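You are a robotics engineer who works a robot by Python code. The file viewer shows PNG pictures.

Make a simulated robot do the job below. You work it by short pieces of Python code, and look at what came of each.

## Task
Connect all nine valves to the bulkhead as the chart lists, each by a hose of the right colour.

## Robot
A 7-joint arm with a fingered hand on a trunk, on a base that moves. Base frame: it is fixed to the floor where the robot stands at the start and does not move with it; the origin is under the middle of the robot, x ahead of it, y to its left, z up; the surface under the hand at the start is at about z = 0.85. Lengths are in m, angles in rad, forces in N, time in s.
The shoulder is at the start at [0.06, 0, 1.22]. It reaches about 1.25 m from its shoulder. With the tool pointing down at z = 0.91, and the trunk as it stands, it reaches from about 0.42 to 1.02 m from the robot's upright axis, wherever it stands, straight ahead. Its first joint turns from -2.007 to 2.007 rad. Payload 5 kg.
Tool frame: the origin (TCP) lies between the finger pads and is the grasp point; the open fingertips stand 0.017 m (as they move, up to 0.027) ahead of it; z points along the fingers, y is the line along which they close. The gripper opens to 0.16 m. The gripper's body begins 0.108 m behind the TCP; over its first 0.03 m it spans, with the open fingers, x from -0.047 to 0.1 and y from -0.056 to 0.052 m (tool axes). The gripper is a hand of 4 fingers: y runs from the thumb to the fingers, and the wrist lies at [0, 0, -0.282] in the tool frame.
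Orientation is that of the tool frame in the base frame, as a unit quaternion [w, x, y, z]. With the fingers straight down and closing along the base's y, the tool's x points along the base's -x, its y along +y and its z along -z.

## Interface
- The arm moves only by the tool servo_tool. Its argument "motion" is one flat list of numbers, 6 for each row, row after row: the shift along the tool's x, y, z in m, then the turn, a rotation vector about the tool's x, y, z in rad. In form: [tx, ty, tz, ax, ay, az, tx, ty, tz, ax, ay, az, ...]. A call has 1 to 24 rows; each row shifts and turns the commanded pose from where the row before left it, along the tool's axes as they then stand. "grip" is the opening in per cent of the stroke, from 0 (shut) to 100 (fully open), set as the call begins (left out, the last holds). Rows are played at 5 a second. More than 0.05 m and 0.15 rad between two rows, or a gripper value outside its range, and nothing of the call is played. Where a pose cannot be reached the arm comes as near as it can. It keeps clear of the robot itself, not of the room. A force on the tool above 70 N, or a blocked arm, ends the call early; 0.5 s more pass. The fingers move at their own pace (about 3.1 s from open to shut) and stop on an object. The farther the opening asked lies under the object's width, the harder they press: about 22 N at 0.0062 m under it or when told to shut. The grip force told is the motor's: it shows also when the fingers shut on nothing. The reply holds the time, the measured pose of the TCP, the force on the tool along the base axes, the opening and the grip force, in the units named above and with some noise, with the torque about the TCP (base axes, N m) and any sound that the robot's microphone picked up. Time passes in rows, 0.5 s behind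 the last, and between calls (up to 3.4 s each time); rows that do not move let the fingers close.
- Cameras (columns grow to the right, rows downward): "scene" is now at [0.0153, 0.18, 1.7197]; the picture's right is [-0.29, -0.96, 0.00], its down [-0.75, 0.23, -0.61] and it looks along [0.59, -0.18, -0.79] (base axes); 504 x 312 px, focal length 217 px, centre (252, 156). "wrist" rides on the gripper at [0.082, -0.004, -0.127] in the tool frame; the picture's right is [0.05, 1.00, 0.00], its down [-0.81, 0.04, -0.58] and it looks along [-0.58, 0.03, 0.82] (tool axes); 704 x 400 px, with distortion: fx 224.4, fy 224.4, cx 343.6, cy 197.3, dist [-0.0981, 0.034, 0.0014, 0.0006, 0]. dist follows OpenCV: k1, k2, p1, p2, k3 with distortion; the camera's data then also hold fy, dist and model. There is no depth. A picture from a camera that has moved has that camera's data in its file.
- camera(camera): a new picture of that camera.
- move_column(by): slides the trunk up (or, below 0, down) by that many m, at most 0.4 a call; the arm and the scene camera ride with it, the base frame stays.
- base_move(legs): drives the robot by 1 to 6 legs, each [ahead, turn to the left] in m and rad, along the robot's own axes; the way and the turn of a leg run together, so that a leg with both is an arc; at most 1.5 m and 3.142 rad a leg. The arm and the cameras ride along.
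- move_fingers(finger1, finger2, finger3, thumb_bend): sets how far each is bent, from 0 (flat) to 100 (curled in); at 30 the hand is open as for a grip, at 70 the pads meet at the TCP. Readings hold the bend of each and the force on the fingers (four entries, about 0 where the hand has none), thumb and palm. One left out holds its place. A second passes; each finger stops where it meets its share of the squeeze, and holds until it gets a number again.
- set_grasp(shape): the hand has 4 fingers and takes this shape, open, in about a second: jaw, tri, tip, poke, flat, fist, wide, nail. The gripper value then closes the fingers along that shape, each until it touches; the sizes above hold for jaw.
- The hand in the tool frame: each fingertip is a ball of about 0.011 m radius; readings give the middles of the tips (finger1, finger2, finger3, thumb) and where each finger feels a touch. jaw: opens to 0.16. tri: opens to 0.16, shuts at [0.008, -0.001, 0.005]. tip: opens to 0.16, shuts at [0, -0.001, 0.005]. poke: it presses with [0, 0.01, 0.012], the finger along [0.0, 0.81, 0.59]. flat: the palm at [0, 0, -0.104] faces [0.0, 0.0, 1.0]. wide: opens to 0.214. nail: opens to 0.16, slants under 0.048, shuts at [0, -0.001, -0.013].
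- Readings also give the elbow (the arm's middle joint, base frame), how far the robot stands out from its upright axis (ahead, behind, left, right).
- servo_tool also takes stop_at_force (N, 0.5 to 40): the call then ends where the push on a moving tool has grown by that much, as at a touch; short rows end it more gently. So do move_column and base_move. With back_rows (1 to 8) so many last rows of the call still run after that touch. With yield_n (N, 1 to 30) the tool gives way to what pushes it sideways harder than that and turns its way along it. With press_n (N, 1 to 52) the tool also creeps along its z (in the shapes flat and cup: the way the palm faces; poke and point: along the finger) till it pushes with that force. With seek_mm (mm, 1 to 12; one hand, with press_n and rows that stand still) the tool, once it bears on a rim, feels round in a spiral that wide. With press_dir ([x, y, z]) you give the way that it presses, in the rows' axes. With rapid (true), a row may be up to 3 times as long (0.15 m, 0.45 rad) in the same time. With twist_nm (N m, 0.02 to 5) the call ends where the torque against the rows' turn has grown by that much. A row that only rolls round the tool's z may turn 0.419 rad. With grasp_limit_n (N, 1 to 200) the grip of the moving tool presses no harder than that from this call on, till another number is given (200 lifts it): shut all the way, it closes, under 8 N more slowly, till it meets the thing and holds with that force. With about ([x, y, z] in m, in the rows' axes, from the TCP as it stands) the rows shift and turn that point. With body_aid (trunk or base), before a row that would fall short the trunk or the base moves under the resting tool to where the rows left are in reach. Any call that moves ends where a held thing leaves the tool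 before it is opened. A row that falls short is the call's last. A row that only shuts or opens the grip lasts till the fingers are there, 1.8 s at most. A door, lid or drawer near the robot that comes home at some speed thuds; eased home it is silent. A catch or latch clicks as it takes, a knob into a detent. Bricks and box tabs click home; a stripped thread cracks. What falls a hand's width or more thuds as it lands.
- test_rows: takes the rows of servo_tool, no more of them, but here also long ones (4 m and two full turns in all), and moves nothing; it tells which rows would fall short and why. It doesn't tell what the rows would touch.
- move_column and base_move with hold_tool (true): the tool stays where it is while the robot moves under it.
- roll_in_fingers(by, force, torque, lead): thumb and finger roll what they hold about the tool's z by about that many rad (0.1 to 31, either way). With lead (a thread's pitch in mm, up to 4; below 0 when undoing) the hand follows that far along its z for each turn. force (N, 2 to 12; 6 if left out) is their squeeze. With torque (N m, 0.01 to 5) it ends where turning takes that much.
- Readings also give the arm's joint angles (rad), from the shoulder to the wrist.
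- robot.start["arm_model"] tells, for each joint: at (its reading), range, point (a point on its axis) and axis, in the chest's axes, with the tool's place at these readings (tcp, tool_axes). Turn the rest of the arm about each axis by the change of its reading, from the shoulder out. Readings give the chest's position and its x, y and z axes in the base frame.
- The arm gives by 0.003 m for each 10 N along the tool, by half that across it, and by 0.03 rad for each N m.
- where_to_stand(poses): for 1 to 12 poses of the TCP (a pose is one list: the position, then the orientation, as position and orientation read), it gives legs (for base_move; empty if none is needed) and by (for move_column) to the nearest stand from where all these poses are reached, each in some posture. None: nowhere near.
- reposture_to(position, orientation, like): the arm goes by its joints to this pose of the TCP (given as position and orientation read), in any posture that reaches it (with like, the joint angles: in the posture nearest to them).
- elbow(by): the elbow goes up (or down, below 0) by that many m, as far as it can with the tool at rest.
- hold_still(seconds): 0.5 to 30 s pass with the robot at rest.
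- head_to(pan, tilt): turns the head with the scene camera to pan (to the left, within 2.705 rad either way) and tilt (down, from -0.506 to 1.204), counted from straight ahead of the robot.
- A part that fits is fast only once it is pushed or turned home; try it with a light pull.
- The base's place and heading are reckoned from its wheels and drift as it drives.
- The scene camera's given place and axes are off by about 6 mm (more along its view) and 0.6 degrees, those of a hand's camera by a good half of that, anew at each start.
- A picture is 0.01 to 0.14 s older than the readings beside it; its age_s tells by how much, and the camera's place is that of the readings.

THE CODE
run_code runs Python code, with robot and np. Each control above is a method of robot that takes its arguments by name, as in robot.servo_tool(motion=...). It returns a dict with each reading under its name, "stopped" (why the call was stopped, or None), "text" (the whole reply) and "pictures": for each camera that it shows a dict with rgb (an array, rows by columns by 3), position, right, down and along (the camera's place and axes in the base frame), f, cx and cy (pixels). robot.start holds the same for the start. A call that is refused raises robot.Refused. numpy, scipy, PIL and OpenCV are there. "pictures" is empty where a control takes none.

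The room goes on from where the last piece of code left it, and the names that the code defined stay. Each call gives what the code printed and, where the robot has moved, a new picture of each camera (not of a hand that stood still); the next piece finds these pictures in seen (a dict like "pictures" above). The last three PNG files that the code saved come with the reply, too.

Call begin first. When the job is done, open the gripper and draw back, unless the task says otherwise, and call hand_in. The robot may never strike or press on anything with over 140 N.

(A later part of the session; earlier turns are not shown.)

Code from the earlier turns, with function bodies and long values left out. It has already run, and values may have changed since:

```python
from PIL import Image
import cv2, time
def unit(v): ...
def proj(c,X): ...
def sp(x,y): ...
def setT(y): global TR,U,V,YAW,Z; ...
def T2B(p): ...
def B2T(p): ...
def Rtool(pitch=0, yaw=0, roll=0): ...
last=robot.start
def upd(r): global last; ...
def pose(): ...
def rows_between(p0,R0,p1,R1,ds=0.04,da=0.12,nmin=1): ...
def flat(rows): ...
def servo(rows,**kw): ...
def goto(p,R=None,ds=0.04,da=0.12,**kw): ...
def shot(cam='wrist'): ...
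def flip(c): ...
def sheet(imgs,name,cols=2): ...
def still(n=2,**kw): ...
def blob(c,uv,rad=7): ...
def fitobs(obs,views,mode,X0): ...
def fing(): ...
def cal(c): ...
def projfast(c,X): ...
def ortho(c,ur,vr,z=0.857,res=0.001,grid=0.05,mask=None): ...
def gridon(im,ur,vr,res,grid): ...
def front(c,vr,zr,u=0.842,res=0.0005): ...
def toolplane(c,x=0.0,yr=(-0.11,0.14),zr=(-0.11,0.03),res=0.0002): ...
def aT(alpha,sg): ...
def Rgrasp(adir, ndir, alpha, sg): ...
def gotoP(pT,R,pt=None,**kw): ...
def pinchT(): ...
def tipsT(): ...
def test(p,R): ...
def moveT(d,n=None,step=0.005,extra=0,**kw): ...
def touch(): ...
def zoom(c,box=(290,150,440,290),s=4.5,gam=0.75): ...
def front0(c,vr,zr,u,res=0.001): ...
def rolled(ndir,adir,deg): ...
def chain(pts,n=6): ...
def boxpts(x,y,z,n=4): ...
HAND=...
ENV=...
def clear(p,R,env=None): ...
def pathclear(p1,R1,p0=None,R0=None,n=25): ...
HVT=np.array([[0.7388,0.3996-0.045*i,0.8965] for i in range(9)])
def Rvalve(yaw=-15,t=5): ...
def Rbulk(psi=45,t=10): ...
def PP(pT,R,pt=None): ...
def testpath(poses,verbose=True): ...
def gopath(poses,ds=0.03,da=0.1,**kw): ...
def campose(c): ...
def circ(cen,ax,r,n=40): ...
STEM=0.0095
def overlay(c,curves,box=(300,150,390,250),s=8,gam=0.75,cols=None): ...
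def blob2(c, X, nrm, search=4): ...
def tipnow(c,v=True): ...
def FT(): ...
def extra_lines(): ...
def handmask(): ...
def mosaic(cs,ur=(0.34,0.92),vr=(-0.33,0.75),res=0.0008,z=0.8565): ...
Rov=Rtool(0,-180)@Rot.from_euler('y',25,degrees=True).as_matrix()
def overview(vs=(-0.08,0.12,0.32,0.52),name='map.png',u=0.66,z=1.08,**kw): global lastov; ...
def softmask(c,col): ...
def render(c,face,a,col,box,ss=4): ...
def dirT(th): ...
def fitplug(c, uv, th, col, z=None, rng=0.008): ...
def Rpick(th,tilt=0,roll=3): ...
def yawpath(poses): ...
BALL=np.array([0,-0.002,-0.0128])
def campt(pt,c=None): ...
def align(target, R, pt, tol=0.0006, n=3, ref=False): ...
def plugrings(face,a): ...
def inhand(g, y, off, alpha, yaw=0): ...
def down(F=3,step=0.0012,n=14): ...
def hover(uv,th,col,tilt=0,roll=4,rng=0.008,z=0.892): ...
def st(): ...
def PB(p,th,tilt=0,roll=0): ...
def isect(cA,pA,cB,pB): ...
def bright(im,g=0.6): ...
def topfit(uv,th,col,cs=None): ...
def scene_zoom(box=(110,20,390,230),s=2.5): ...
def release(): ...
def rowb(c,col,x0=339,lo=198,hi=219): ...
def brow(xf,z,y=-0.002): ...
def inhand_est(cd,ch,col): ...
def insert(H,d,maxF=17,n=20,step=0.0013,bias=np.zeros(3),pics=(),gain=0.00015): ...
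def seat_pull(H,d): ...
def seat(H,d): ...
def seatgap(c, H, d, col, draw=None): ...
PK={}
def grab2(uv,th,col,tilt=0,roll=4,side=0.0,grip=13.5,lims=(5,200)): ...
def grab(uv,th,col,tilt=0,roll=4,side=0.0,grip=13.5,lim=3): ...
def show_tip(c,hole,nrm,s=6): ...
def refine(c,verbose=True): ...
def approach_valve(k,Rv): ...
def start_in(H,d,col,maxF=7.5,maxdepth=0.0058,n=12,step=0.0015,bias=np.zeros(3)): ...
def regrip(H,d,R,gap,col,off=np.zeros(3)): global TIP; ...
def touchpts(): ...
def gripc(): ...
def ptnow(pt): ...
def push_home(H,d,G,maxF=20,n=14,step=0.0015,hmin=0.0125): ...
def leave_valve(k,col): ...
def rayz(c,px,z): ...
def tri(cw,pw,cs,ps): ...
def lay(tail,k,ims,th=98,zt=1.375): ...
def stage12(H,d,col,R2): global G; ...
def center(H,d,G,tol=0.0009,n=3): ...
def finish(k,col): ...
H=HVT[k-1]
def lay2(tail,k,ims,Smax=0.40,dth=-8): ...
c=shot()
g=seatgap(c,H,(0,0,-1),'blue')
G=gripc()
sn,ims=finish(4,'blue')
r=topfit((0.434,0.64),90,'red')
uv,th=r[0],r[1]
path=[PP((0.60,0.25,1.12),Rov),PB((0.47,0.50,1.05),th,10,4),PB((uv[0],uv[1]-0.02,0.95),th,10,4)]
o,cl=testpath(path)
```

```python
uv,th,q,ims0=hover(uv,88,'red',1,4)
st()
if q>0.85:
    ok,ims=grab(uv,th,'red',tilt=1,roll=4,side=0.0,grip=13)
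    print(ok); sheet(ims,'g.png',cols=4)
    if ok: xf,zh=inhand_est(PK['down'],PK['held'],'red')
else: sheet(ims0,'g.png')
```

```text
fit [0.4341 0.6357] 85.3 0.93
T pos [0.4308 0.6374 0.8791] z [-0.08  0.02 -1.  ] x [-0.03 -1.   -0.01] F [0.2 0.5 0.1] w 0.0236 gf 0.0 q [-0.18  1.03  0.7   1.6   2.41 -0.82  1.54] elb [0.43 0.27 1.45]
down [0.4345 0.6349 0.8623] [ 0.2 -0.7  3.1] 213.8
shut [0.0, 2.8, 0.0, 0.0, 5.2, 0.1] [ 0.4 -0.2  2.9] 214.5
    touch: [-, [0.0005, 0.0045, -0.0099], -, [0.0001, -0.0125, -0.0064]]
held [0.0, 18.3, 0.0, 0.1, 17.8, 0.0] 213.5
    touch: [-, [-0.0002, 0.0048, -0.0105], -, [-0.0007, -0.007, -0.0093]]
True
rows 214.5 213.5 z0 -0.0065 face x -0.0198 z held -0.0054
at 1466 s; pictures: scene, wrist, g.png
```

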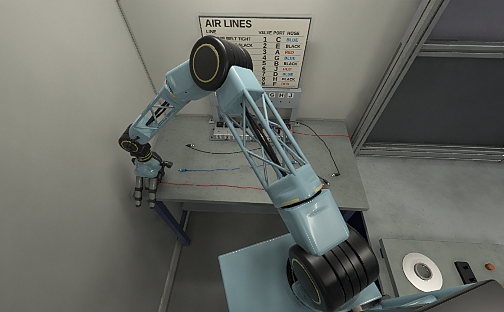

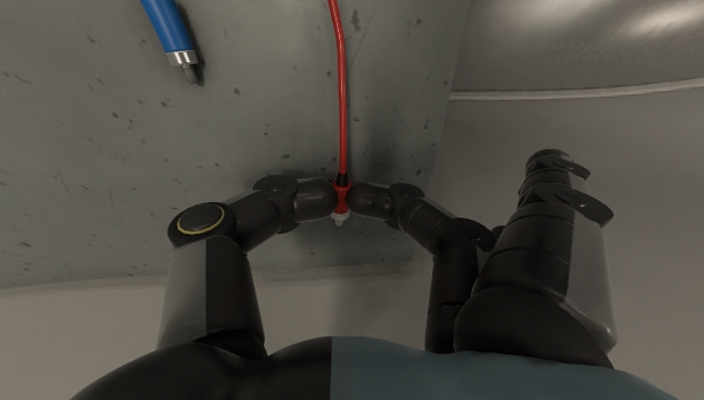

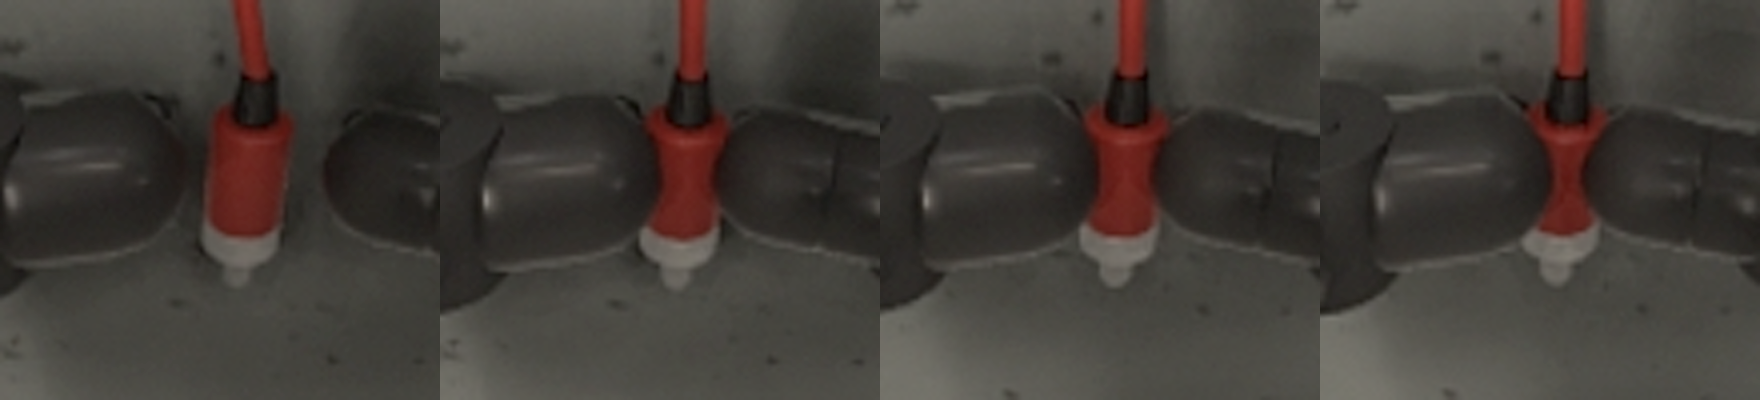

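```python
TIP=np.array([xf-STEM,-0.0015,zh]); aP=np.array([-1.,0,0]); k=3; H=HVT[k-1]
path=[PB((0.44,0.645,0.92),88,0,4),PB((0.46,0.60,1.06),88,0,0),PB((0.47,0.47,1.22),88,0,0),PB((0.47,0.30,1.34),85,0,0),PB((0.48,0.22,1.44),82,0,0),PB((0.63,-0.02,1.44),78,0,0)]
o,cl=testpath(path); ims=[]
if o:
    gopath(path[:1],ds=0.012); gopath(path[1:3],ds=0.022); gopath(path[3:5],ds=0.012); gopath(path[5:],ds=0.012); st(); print(extra_lines())
    tail=np.array([0.655,-0.145]); d=unit(H[:2]-tail); th=np.degrees(np.arctan2(d[1],d[0]))
    P=tail-0.057*B2T(Rpick(th,0,0)[:,0])[:2]
    gopath([PB((*P,1.41),th,0,0)],ds=0.006); upd(robot.hold_still(seconds=5))
    bx=(270,110,370,210)
    ims.append(scene_zoom(bx,4.5))
    for S,z in ((0.057,1.378),(0.10,1.37),(0.15,1.358),(0.20,1.34)):
        gopath([PB((*(tail+d*S),z),th,0,0)],ds=0.01); ims.append(scene_zoom(bx,4.5))
    st(); sheet(ims,'g.png',cols=3)
```

```text
every row is in reach [(0.014, 'th', 'table', np.float64(0.0)), (0.0306, 'wrist', 'left', np.float64(0.0)), (0.0749, 'wrist', 'left', np.float64(0.0)), (0.2049, 'wrist', 'left', np.float64(0.0)), (0.3023, 'th', 'chart', np.float64(0.92)), (0.1599, 'th', 'chart', np.float64(1.0))]
T pos [ 0.6262 -0.0195  1.4283] z [ 0.01 -0.   -1.  ] x [-0.21 -0.98  0.  ] F [-0.5  0.4 -0.1] w 0.1272 gf 18.7 q [ 1.44  0.79  1.84  1.54  2.36 -1.78  0.87] elb [ 0.26 -0.27  1.58]
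[]
T pos [0.6899 0.0534 1.327 ] z [-0. -0. -1.] x [-0.18 -0.98  0.  ] F [-0.9 -1.  -0.1] w 0.1272 gf 19.0 q [ 1.22  0.88  1.67  1.56  2.26 -1.65  0.95] elb [ 0.34 -0.24  1.54]
at 1502 s; pictures: scene, wrist, g.png
```

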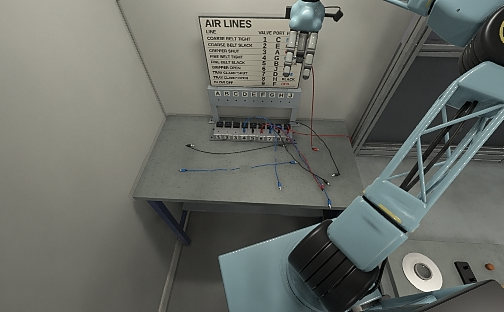

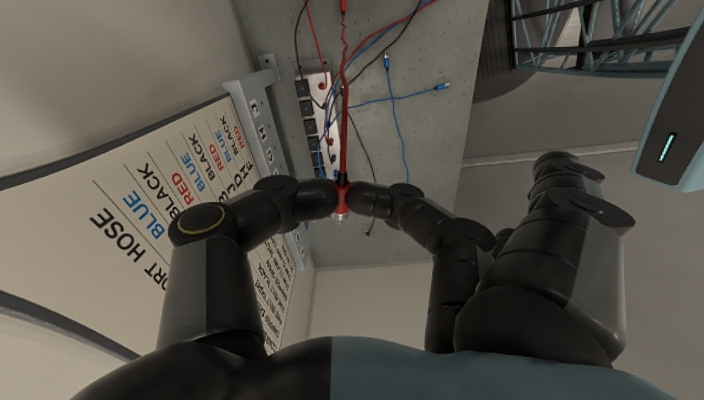

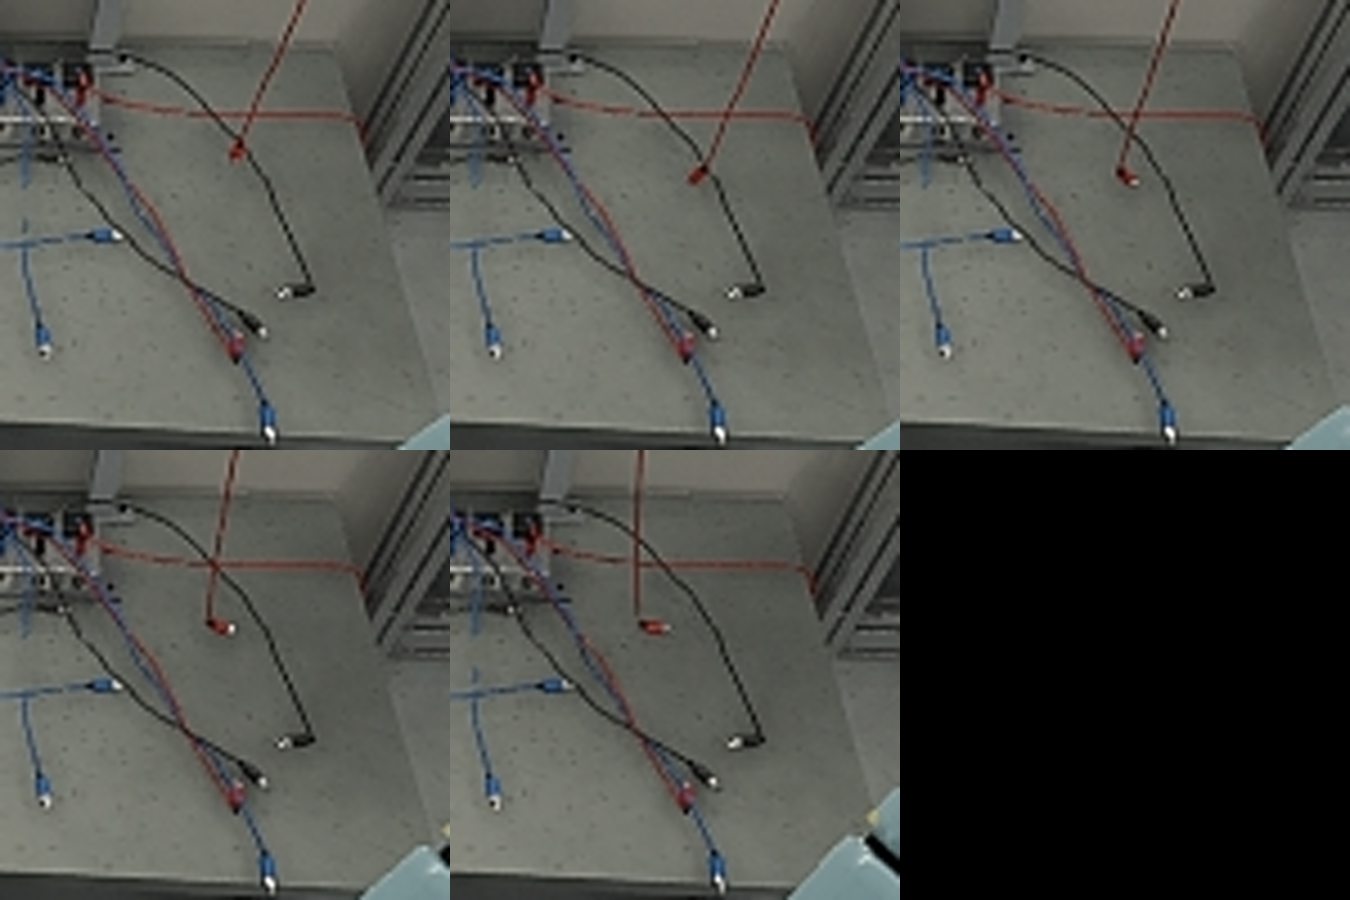

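```python
Rv=Rvalve(-19,4)
path=[PB((0.69,0.145,1.275),80,0,0),PB((0.69,0.22,1.20),85,0,0),PB((0.69,0.27,1.12),100,-15,0),PB((0.69,0.30,1.05),125,-45,0),PP((0.70,H[1]+0.015,1.0),Rv)]
o,cl=testpath(path)
if o and cl[0]>0.01:
    gopath(path,ds=0.015,da=0.08); st(); print(extra_lines())
    ims=[scene_zoom((200,100,350,230),4)]
    c=shot(); print('rowb',rowb(c,'red'))
    c=approach_valve(k,Rv)
    if c is not None: sheet(show_tip(c,H,Z)+ims,'g.png',cols=3)
```

```text
every row is in reach [(0.0892, 'th', 'chart', np.float64(0.0)), (0.0902, 'th', 'chart', np.float64(1.0)), (0.0901, 'th', 'chart', np.float64(0.12)), (0.0922, 'th', 'plate', np.float64(0.5)), (0.0921, 'th', 'manif', np.float64(1.0))]
T pos [0.7032 0.3182 0.9992] z [ 0.94 -0.33 -0.07] x [ 0.06 -0.02  1.  ] F [1.1 0.2 0. ] w 0.1272 gf 20.4 q [-0.04  1.05  0.48  2.03  0.92 -1.77  1.24] elb [0.47 0.21 1.43]
[]
rowb 212.7199258800081
every row is in reach [(0.0512, 'f3', 'manif', np.float64(1.0)), (0.0227, 'f3', 'manif', np.float64(1.0)), (0.0209, 'f3', 'manif', np.float64(0.96))]
[ 0.2 -0.2 -0.1] []
[-0.0008 -0.0009 -0.0001] [-0.6 -0.7 -0.4]
refine ABCDEFGHJ res 0.13 d [-0.0006 -0.0013  0.0004] [-0.0002 -0.0009  0.0012]
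[0.0008 0.0009 0.0041]
at 1520 s; pictures: scene, wrist, g.png
```

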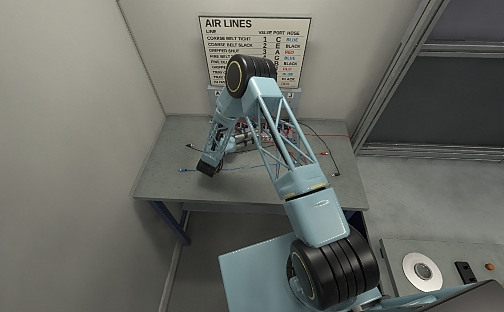

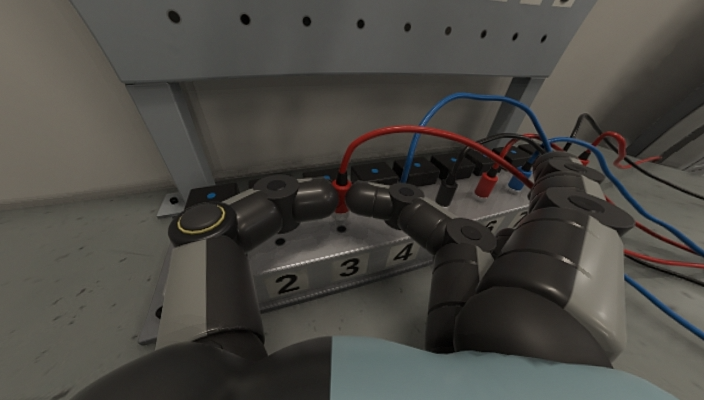

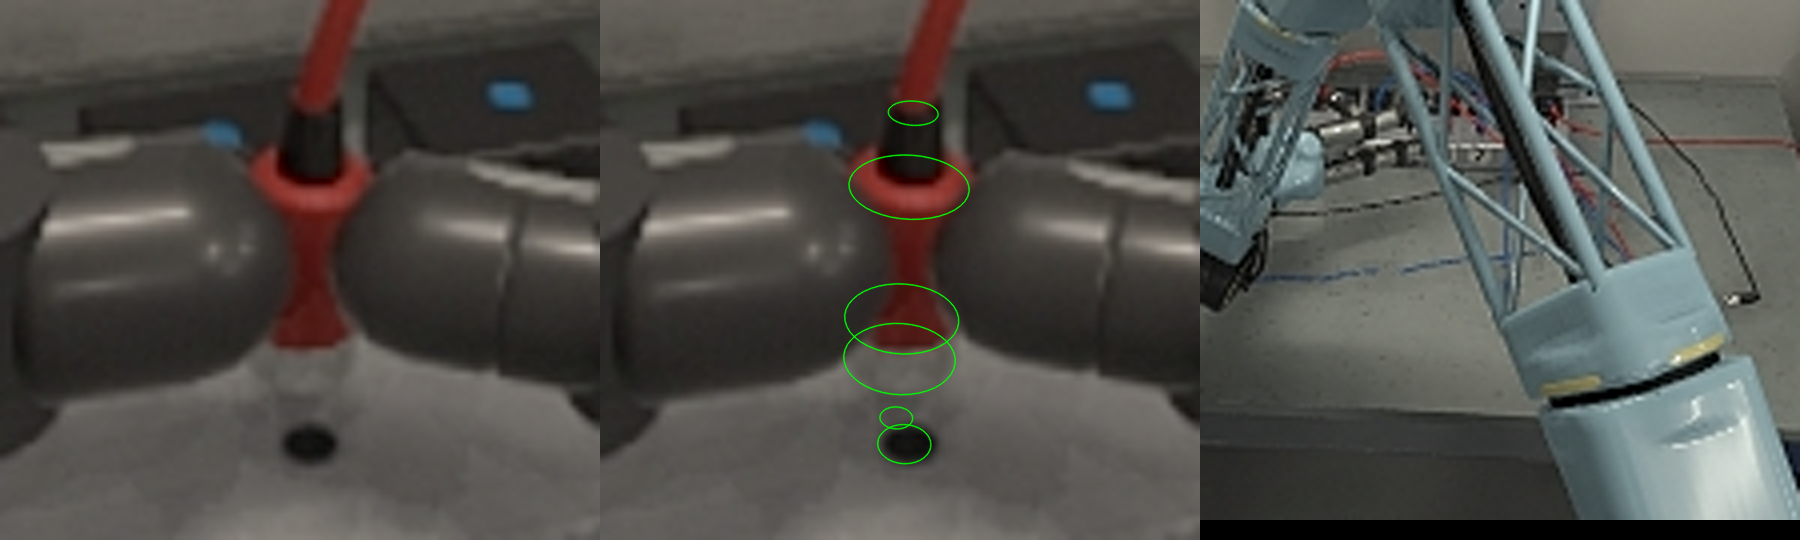

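```python
moveT((-0.0005,-0.0013,-0.0008),n=1,extra=2)
def stage12(H,d,col,R2,off=np.zeros(3)):
    global G
    c,depth,slip=start_in(H,d,col)
    ims=[overlay(c,[],(290,145,390,245),4)]
    if depth<0.0032: print('not deep enough'); return False,ims
    still(6,grip=14); print('open',FT(),extra_lines()); c=shot(); g=seatgap(c,H,d,col); print('gap',g)
    ims+=[overlay(c,[],(290,145,390,245),4)]
    if not 0.002<g<0.0088: return False,ims
    ims+=[cv2.resize(i,None,fx=0.8,fy=0.8) for i in regrip(H,d,R2,g-(0.0005 if col=='black' else 0.001),col,off=off)]
    G=gripc(); print('G',G,'over axis',((ptnow(G)-H)*1000).round(1))
    return last['finger forces'][1]>12,ims
ok,ims=stage12(H,(0,0,-1),'red',Rvalve(-22,6),off=np.array([0.001,0.0003,0.001]))
sheet(ims,'g.png',cols=4)
if ok:
    sn,ims=finish(3,'red'); sheet(ims,'g2.png',cols=3)
```

```text
0 [-0.9 -0.4  1.5] [-0.   0.4  0.3] 0.0 []
1 [-0.4 -0.2  0.3] [ 0.2  0.  -0.2] -0.0 []
2 [ 0.2 -0.1 -1.1] [ 0.  -0.6 -0.1] 0.1 []
3 [ 1.  -1.4 -2.9] [ 1.  -0.3  0.8] -0.2 []
4 [ 1.1 -1.3 -3.5] [ 0.7 -0.7  2.5] -0.2 []
5 [ 1.8 -1.3 -4.5] [ 0.7 -0.5  4.3] -0.2 []
6 [ 1.3 -1.6 -5.6] [ 1.3 -0.7  6.1] -0.3 []
7 [ 1.2 -1.6 -6.1] [ 2.3 -0.4  7.2] -0.4 []
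open [ 0.1 -0.   1.4] []
gap 0.007019394779849879
at [ 0.0008 -0.0002  0.    ] [-1.9 -0.5  0. ] []
[0.0, 17.5, 0.0, 0.0, 18.2, 0.0] [-0.1  0.7  0.4]
    touch: [-, [-0.0005, 0.0052, -0.0104], -, [0.0001, -0.0065, -0.0118]]
TIP [-0.0285 -0.0019 -0.0091]
G [-0.0002 -0.0006 -0.0111] over axis [ 0.6 -1.6 24.8]
center [ 0.5 -1.6 24.8] [-0.3 -1.2  3.3]
center [ 0.9 -1.1 24.8] [-0.3 -2.1  3.6]
0 [-0.1 -0.1 24.6] [-0.4 -2.4  4. ] [0.0, 19.3, 0.0, 16.7, 0.0] []
1 [ 1.   0.4 24.4] [-1.1 -2.5  8.4] [0.0, 20.2, 0.0, 16.9, 0.0] []
2 [ 0.   0.3 23.6] [-0.4 -1.6 10.1] [0.0, 19.2, 0.1, 17.7, 0.1] []
3 [-0.1  0.5 21.6] [-0.8 -1.2  9.2] [0.0, 19.2, 0.0, 17.7, 0.1] []
4 [ 1.  -0.7 20.7] [-1.3 -1.1  8.9] [0.1, 19.2, 0.0, 17.8, 0.0] ['heard: snap']
5 [-0.4 -0.9 19.6] [-0.7 -0.4  8.7] [0.0, 18.7, 0.0, 18.0, 0.0] []
6 [-0.4  0.2 19.1] [-1.5 -2.4 12.4] [0.0, 20.3, 0.0, 16.9, 0.1] []
True
open [-0.7 -0.6  2.5] []
gap 0.0017991660660562963 [-0.3 -0.2  0.4] []
[-0.3  0.2  0.3] []
at 1557 s; pictures: scene, wrist, g.png, g2.png
```

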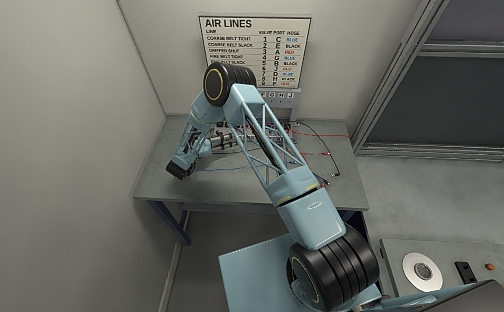

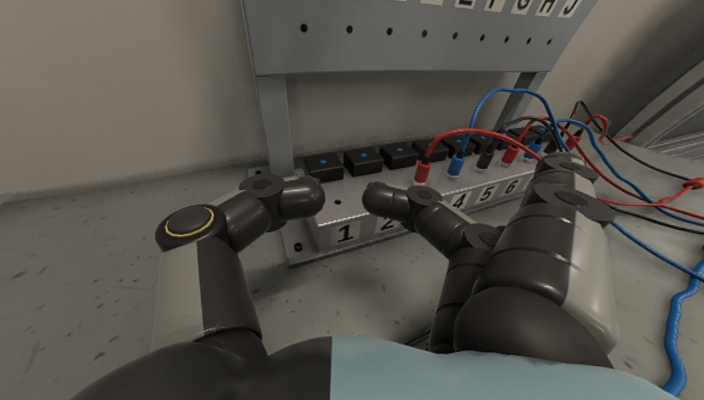

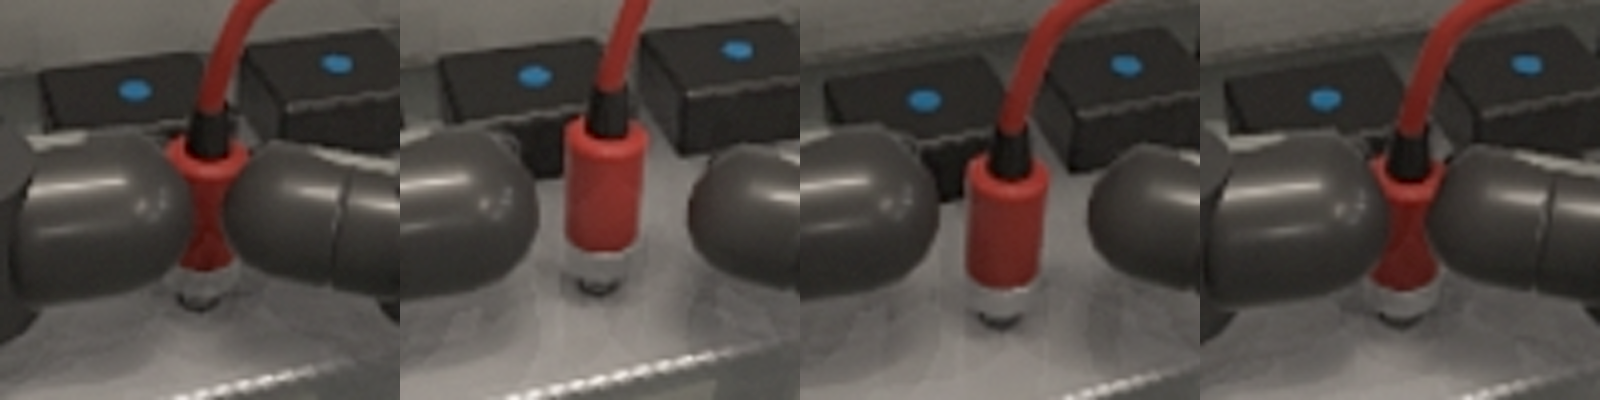

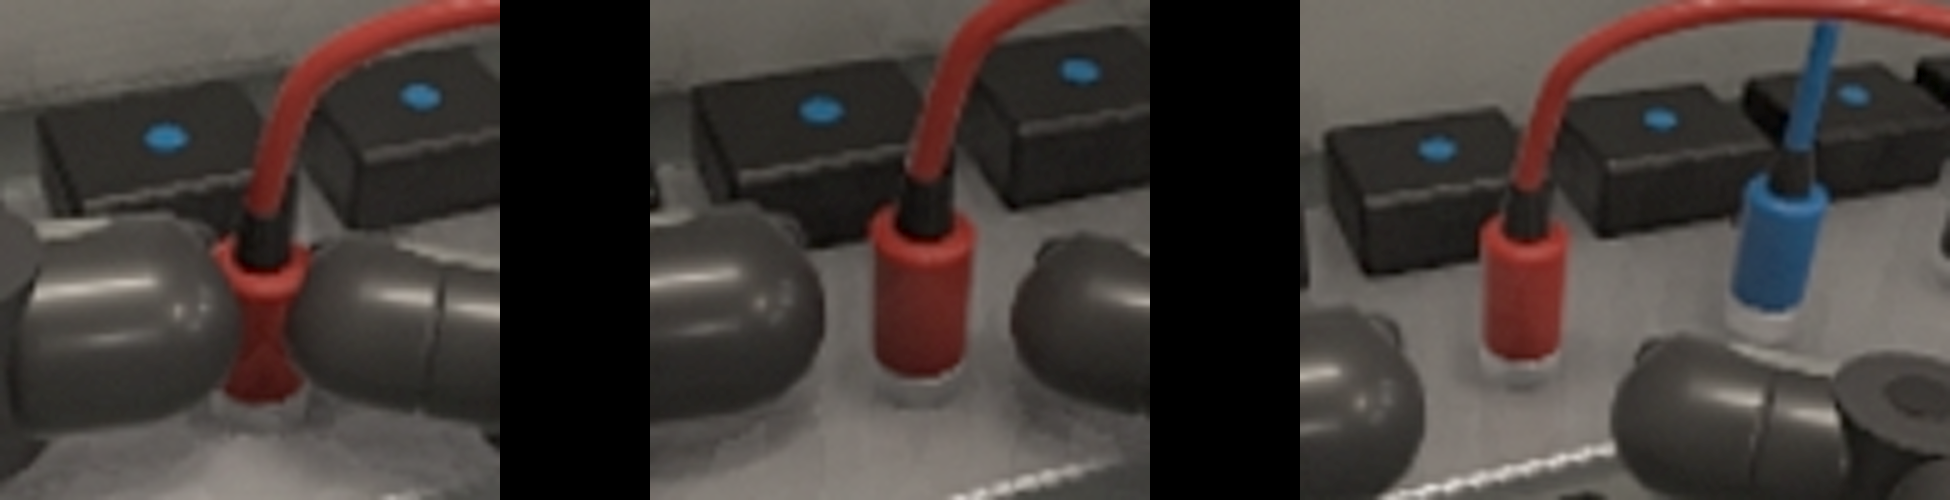

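```python
moveT((-0.04,0.03,0.10),step=0.025)
o,cl=testpath([PP((0.66,0.52,1.08),Rov)])
if o:
    overview(vs=(-0.05,0.22,0.52)[::-1],z=1.09)
    Image.fromarray(ortho(lastov[0],(0.60,0.74),(0.46,0.64),res=0.0002,grid=0.02)).save('g.png')
```

```text
every row is in reach [(0.1292, 'wrist', 'left', np.float64(0.0))]
at 1572 s; pictures: scene, wrist, map.png, g.png
```

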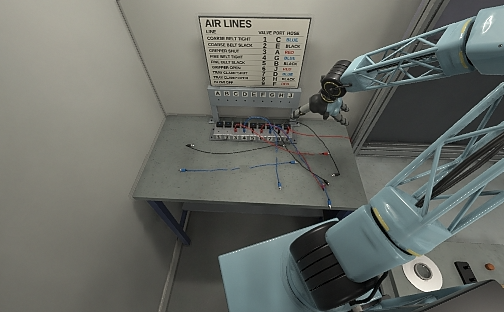

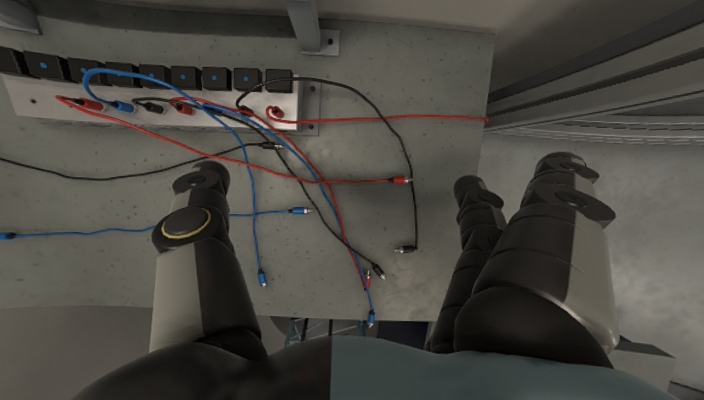

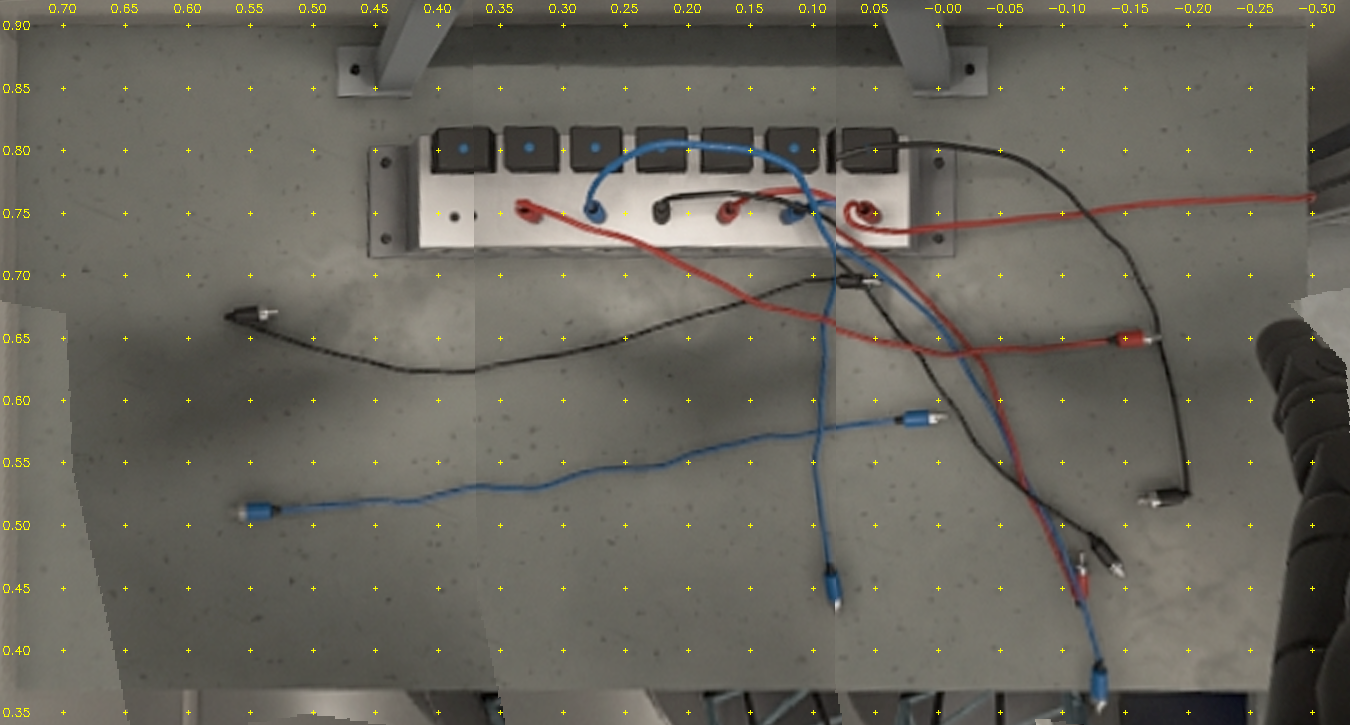

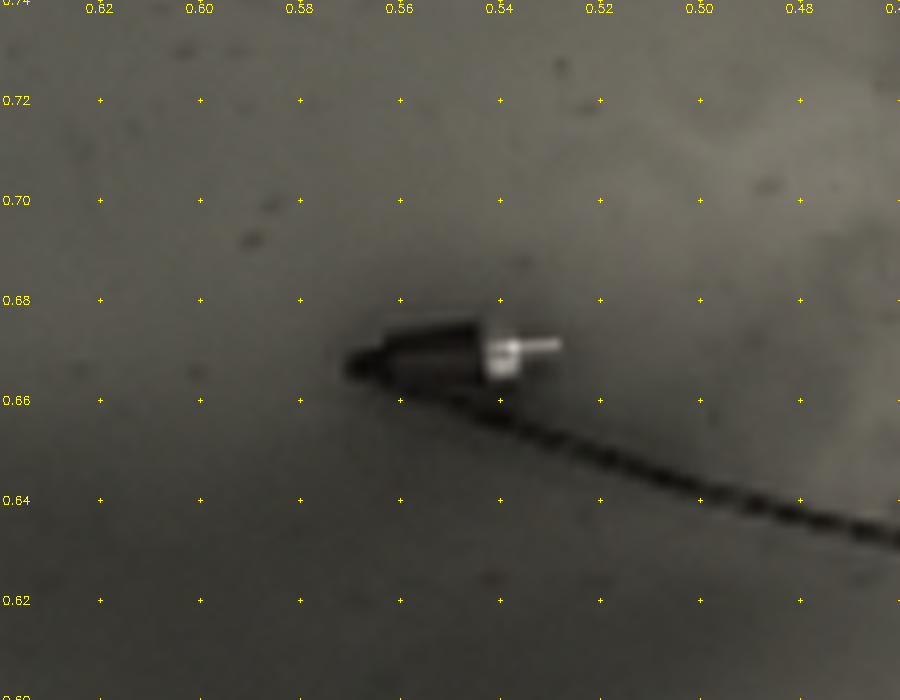

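```python
th=74; uvh=np.array([0.6415,0.497])
R=Rpick(th,0,3)
print(clear(*PB((*uvh,0.863),th,0,3))[:5])
path=[PP((0.62,0.25,1.10),Rov),PB((*uvh,0.98),th,0,3),PB((*uvh,0.885),th,0,3)]
o,cl=testpath(path)
if o:
    gopath(path[:2],ds=0.04,da=0.12,grip=12); gopath(path[2:],ds=0.02)
    c,e=align((*uvh,0.872),R,BALL,tol=0.001,n=2); st()
    pts=T2B(np.array([uvh[0],uvh[1],0.852]))
    Image.fromarray(overlay(c,[proj(cal(c),circ(pts,Z,0.003))],(270,130,410,260),6)).save('g.png')
```

```text
[(0.0009, 'th', 'table'), (0.0024, 'f2', 'table'), (0.0128, 'f1', 'table'), (0.0128, 'f3', 'table'), (0.0277, 'th', 'base')]
every row is in reach [(0.1545, 'cam', 'chart', np.float64(0.04)), (0.0986, 'th', 'manif', np.float64(1.0)), (0.0229, 'th', 'table', np.float64(1.0))]
T pos [0.6391 0.4993 0.8592] z [-0.05  0.01 -1.  ] x [-0.27 -0.96  0.  ] F [0.6 1.  0.1] w 0.0191 gf 0.1 q [ 0.16  1.14  0.77  1.48  2.28 -0.92  1.51] elb [0.51 0.14 1.4 ]
at 1587 s; pictures: scene, wrist, g.png
```

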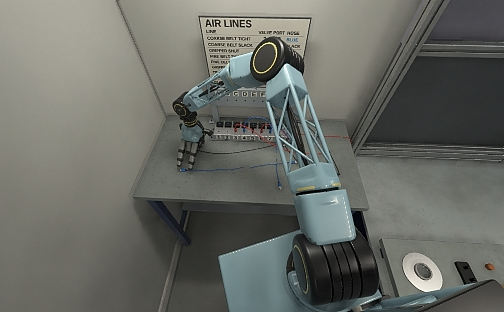

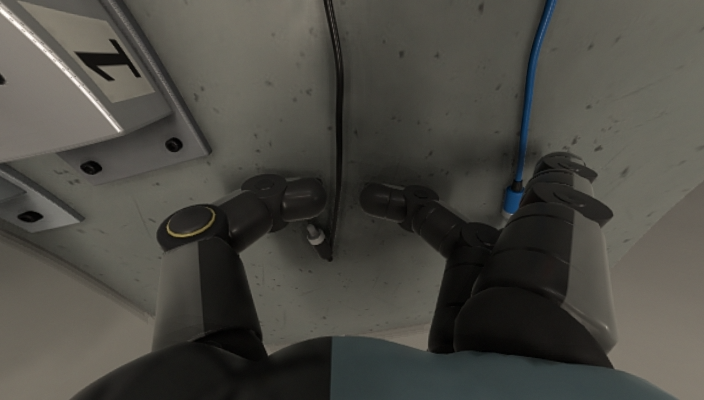

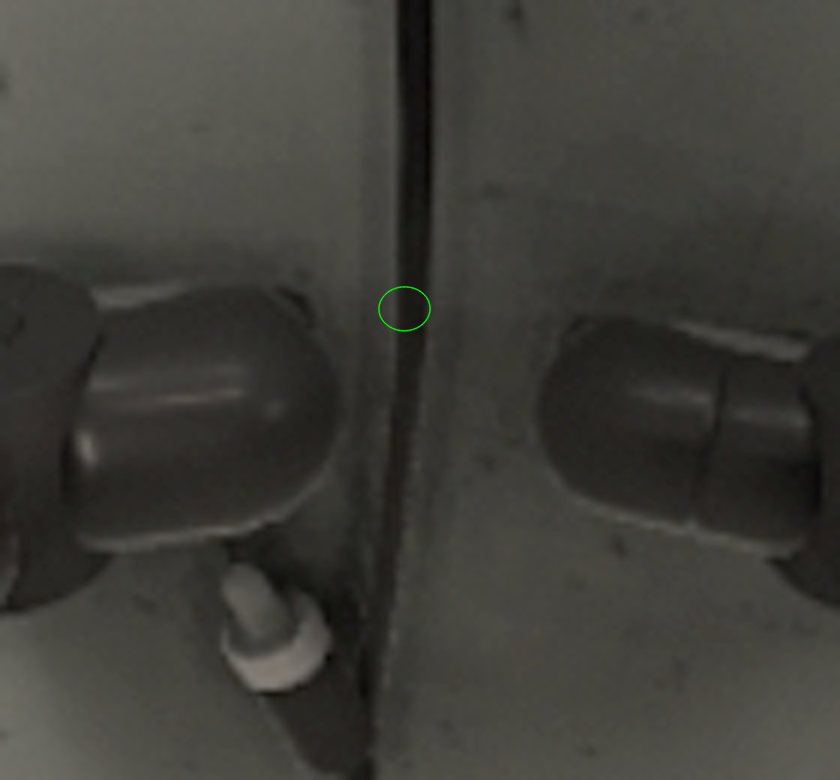

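```python
bx=(270,130,410,270)
print(down()); ims=[overlay(shot(),[],bx,3)]
still(7,grip=0,grasp_limit_n=5); fing(); touch(); ims+=[overlay(shot(),[],bx,3)]
moveT((0,0,0.016),step=0.004,extra=2); fing(); touch(); ims+=[overlay(shot(),[],bx,3)]
moveT((0,0,0.03),step=0.006,extra=2); fing(); touch(); ims+=[overlay(shot(),[],bx,3)]
sheet(ims,'g.png',cols=4)
```

```text
[ 1.1 -0.2  2.7]
nail w 0.0 bend [13.0, 75.0, 16.0, 85.0] tips [[0.0302, 0.1121, -0.0058], [-0.0004, 0.0071, -0.0107], [-0.0298, 0.1079, -0.0018], [0.0, -0.0125, -0.0133]] ff [0.0, 0.0, 1.3, 0.2, 0.0, 0.0] gf 5.0
    touch: [-, -, [-0.0298, 0.1073, 0.0067], -]
nail w 0.0 bend [22.0, 75.0, 23.0, 85.0] tips [[0.0302, 0.1014, 0.0022], [-0.0004, 0.0071, -0.0107], [-0.0294, 0.1006, 0.0024], [0.0, -0.0125, -0.0133]] ff [0.1, 0.0, 0.0, 0.0, 0.0, 0.1] gf 5.3
nail w 0.0 bend [23.0, 75.0, 23.0, 85.0] tips [[0.0291, 0.1006, 0.0017], [-0.0004, 0.0071, -0.0107], [-0.0294, 0.1006, 0.0024], [0.0, -0.0125, -0.0133]] ff [0.1, 0.0, 0.1, 0.1, 0.0, 0.1] gf 5.1
at 1610 s; pictures: scene, wrist, g.png
```

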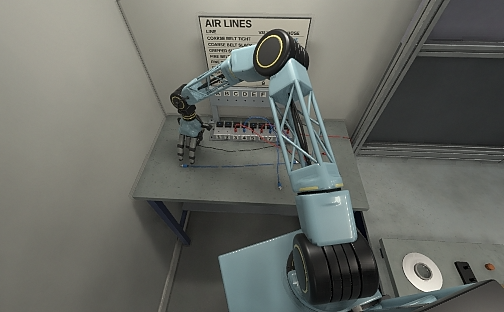

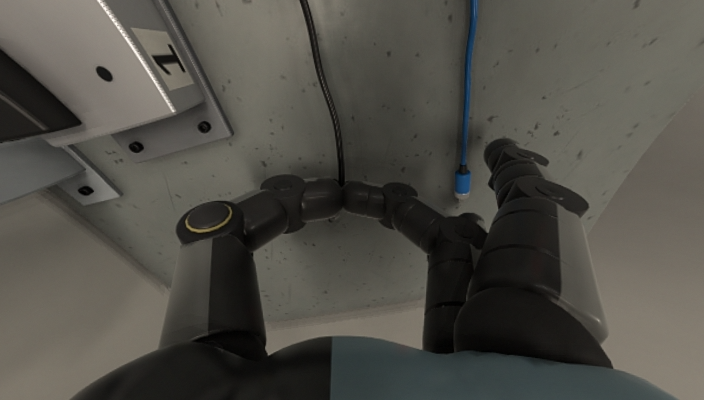

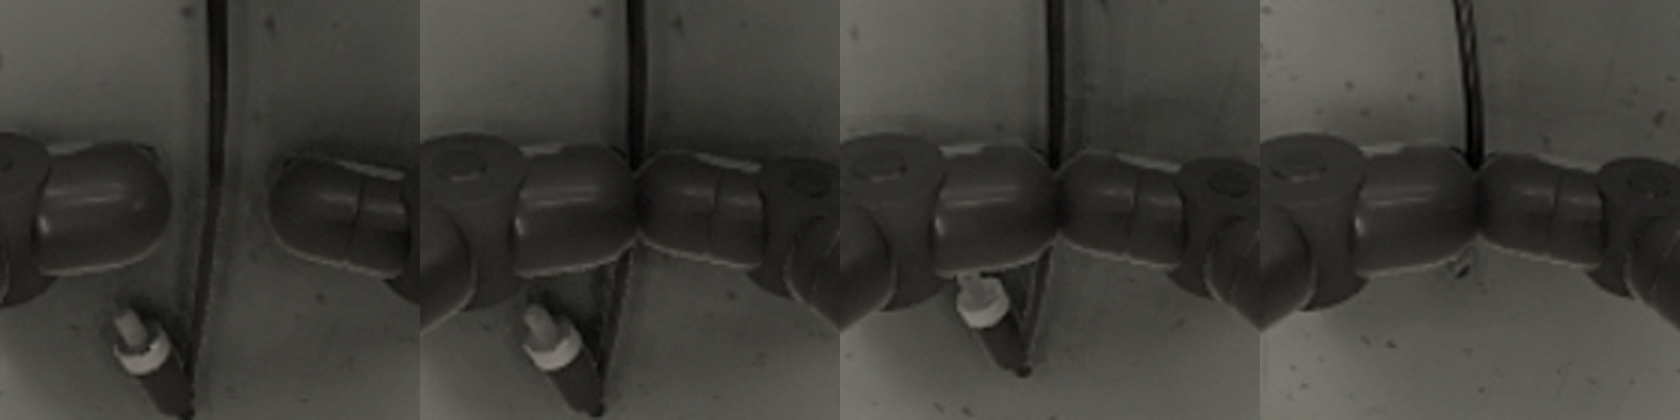

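```python
still(4,grip=10,grasp_limit_n=200)
c,e=align((*uvh,0.870),R,BALL,tol=0.001,n=2)
print(down()); ims=[overlay(shot(),[],bx,3)]
still(4,grip=0,grasp_limit_n=200); upd(robot.move_fingers(finger1=0,finger3=0)); fing(); touch(); ims+=[overlay(shot(),[],bx,3)]
moveT((0,0,0.016),step=0.004,extra=2); fing(); touch(); ims+=[overlay(shot(),[],bx,3)]
moveT((0,0,0.03),step=0.006,extra=2); fing(); touch(); ims+=[overlay(shot(),[],bx,3)]
sheet(ims,'g.png',cols=4)
```

```text
[-0.2 -0.3  2.2]
fingers w 0.1156 bend [8.0, 75.0, 8.0, 84.0] tips [[0.0294, 0.1157, -0.0067], [0.0003, 0.0073, -0.0096], [-0.0302, 0.1158, -0.0076], [0.0002, -0.0115, -0.0128]] ff [0.0, 0.0, 0.0, 0.0, 0.8, 0.0] gf 0.4
    touch: [-, -, -, [0.0003, -0.0077, -0.0044]]
fingers w 0.1249 bend [1.0, 75.0, 1.0, 84.0] tips [[0.0292, 0.1255, -0.0161], [0.0003, 0.0073, -0.0096], [-0.0304, 0.1253, -0.0162], [0.0002, -0.0115, -0.0128]] ff [0.0, 0.1, 0.0, 0.0, 0.0, 0.0] gf 0.0
fingers w 0.1253 bend [0.0, 75.0, 0.0, 84.0] tips [[0.0292, 0.1255, -0.0161], [0.0003, 0.0073, -0.0096], [-0.0304, 0.1253, -0.0162], [0.0002, -0.0115, -0.0128]] ff [0.0, 0.0, 0.0, 0.0, 0.0, 0.0] gf 0.1
at 1628 s; pictures: scene, wrist, g.png
```

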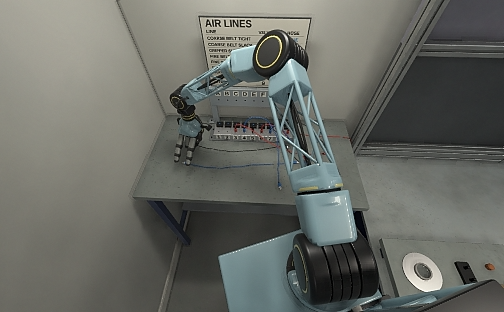

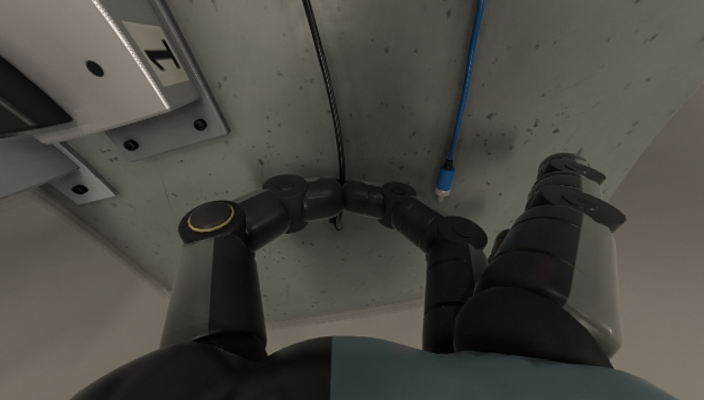

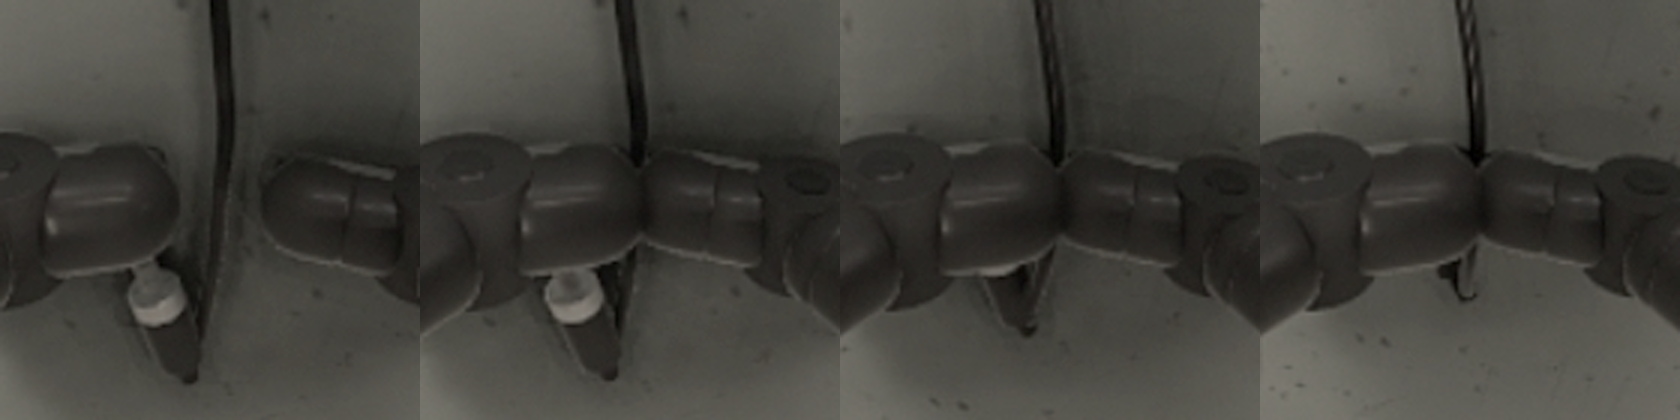

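```python
moveT((0,0,0.03),step=0.006,extra=2)
c=shot()
sheet([overlay(c,[],(240,60,440,260),3),scene_zoom((165,120,265,190),8)],'g.png',cols=2)
```

```text
at 1630 s; pictures: scene, wrist, g.png
```

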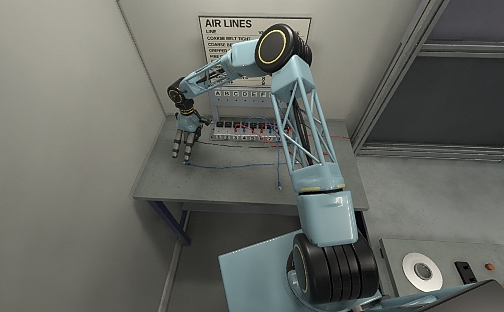

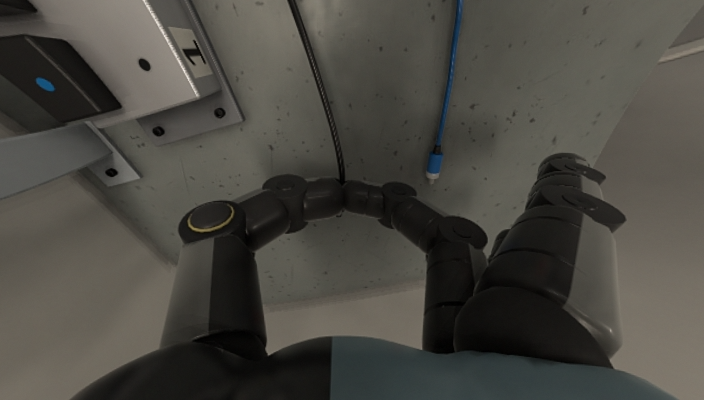

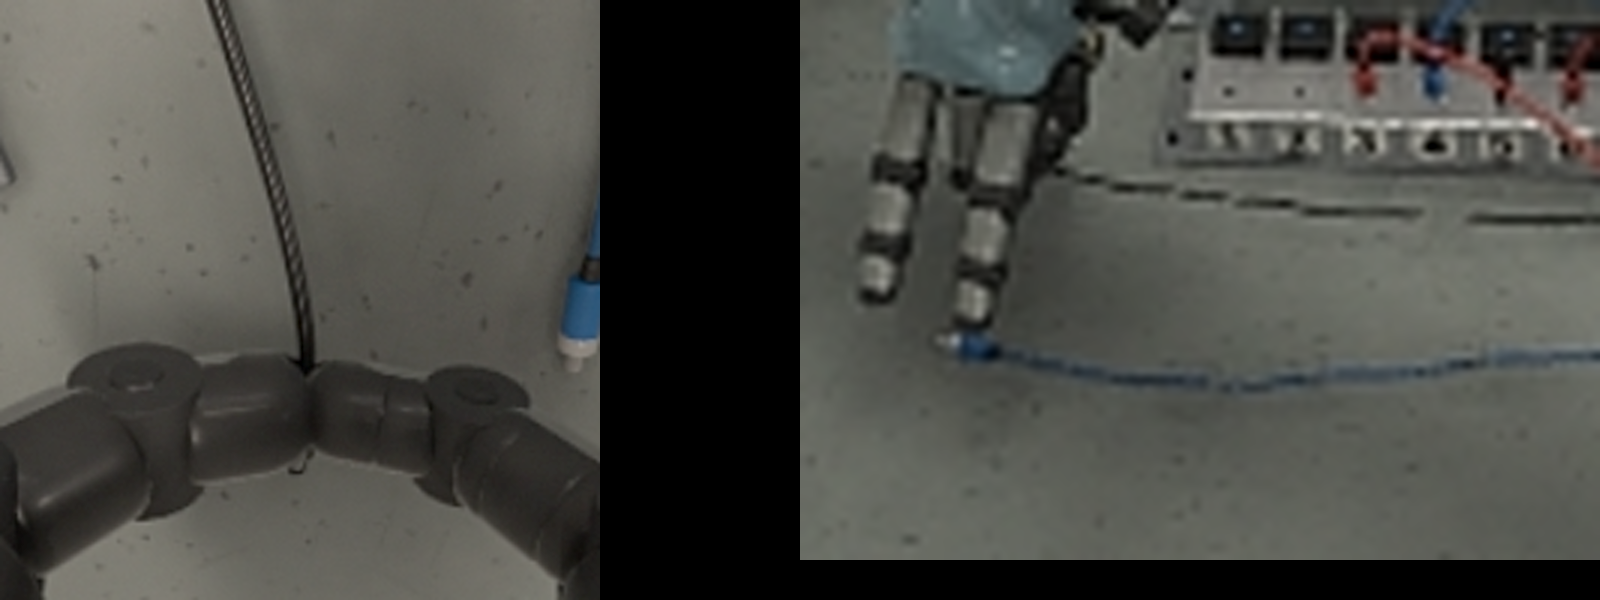

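```python
ims=[]
path=[PB((0.62,0.52,0.98),80,0,3),PB((0.595,0.54,0.99),90,0,3)]
gopath(path,ds=0.01); ims.append(overlay(shot(),[],(260,130,420,290),3)); ims.append(scene_zoom((165,120,235,190),6.8))
gopath([PB((0.595,0.535,0.91),90,0,3)],ds=0.01); ims.append(overlay(shot(),[],(260,130,420,290),3))
gopath([PB((0.595,0.50,0.885),90,0,3),PB((0.595,0.47,0.870),90,0,3)],ds=0.006); ims.append(overlay(shot(),[],(260,130,420,290),3))
print(FT()); sheet(ims,'g.png',cols=4)
```

```text
[ 0.4 -0.2  0. ]
at 1640 s; pictures: scene, wrist, g.png
```

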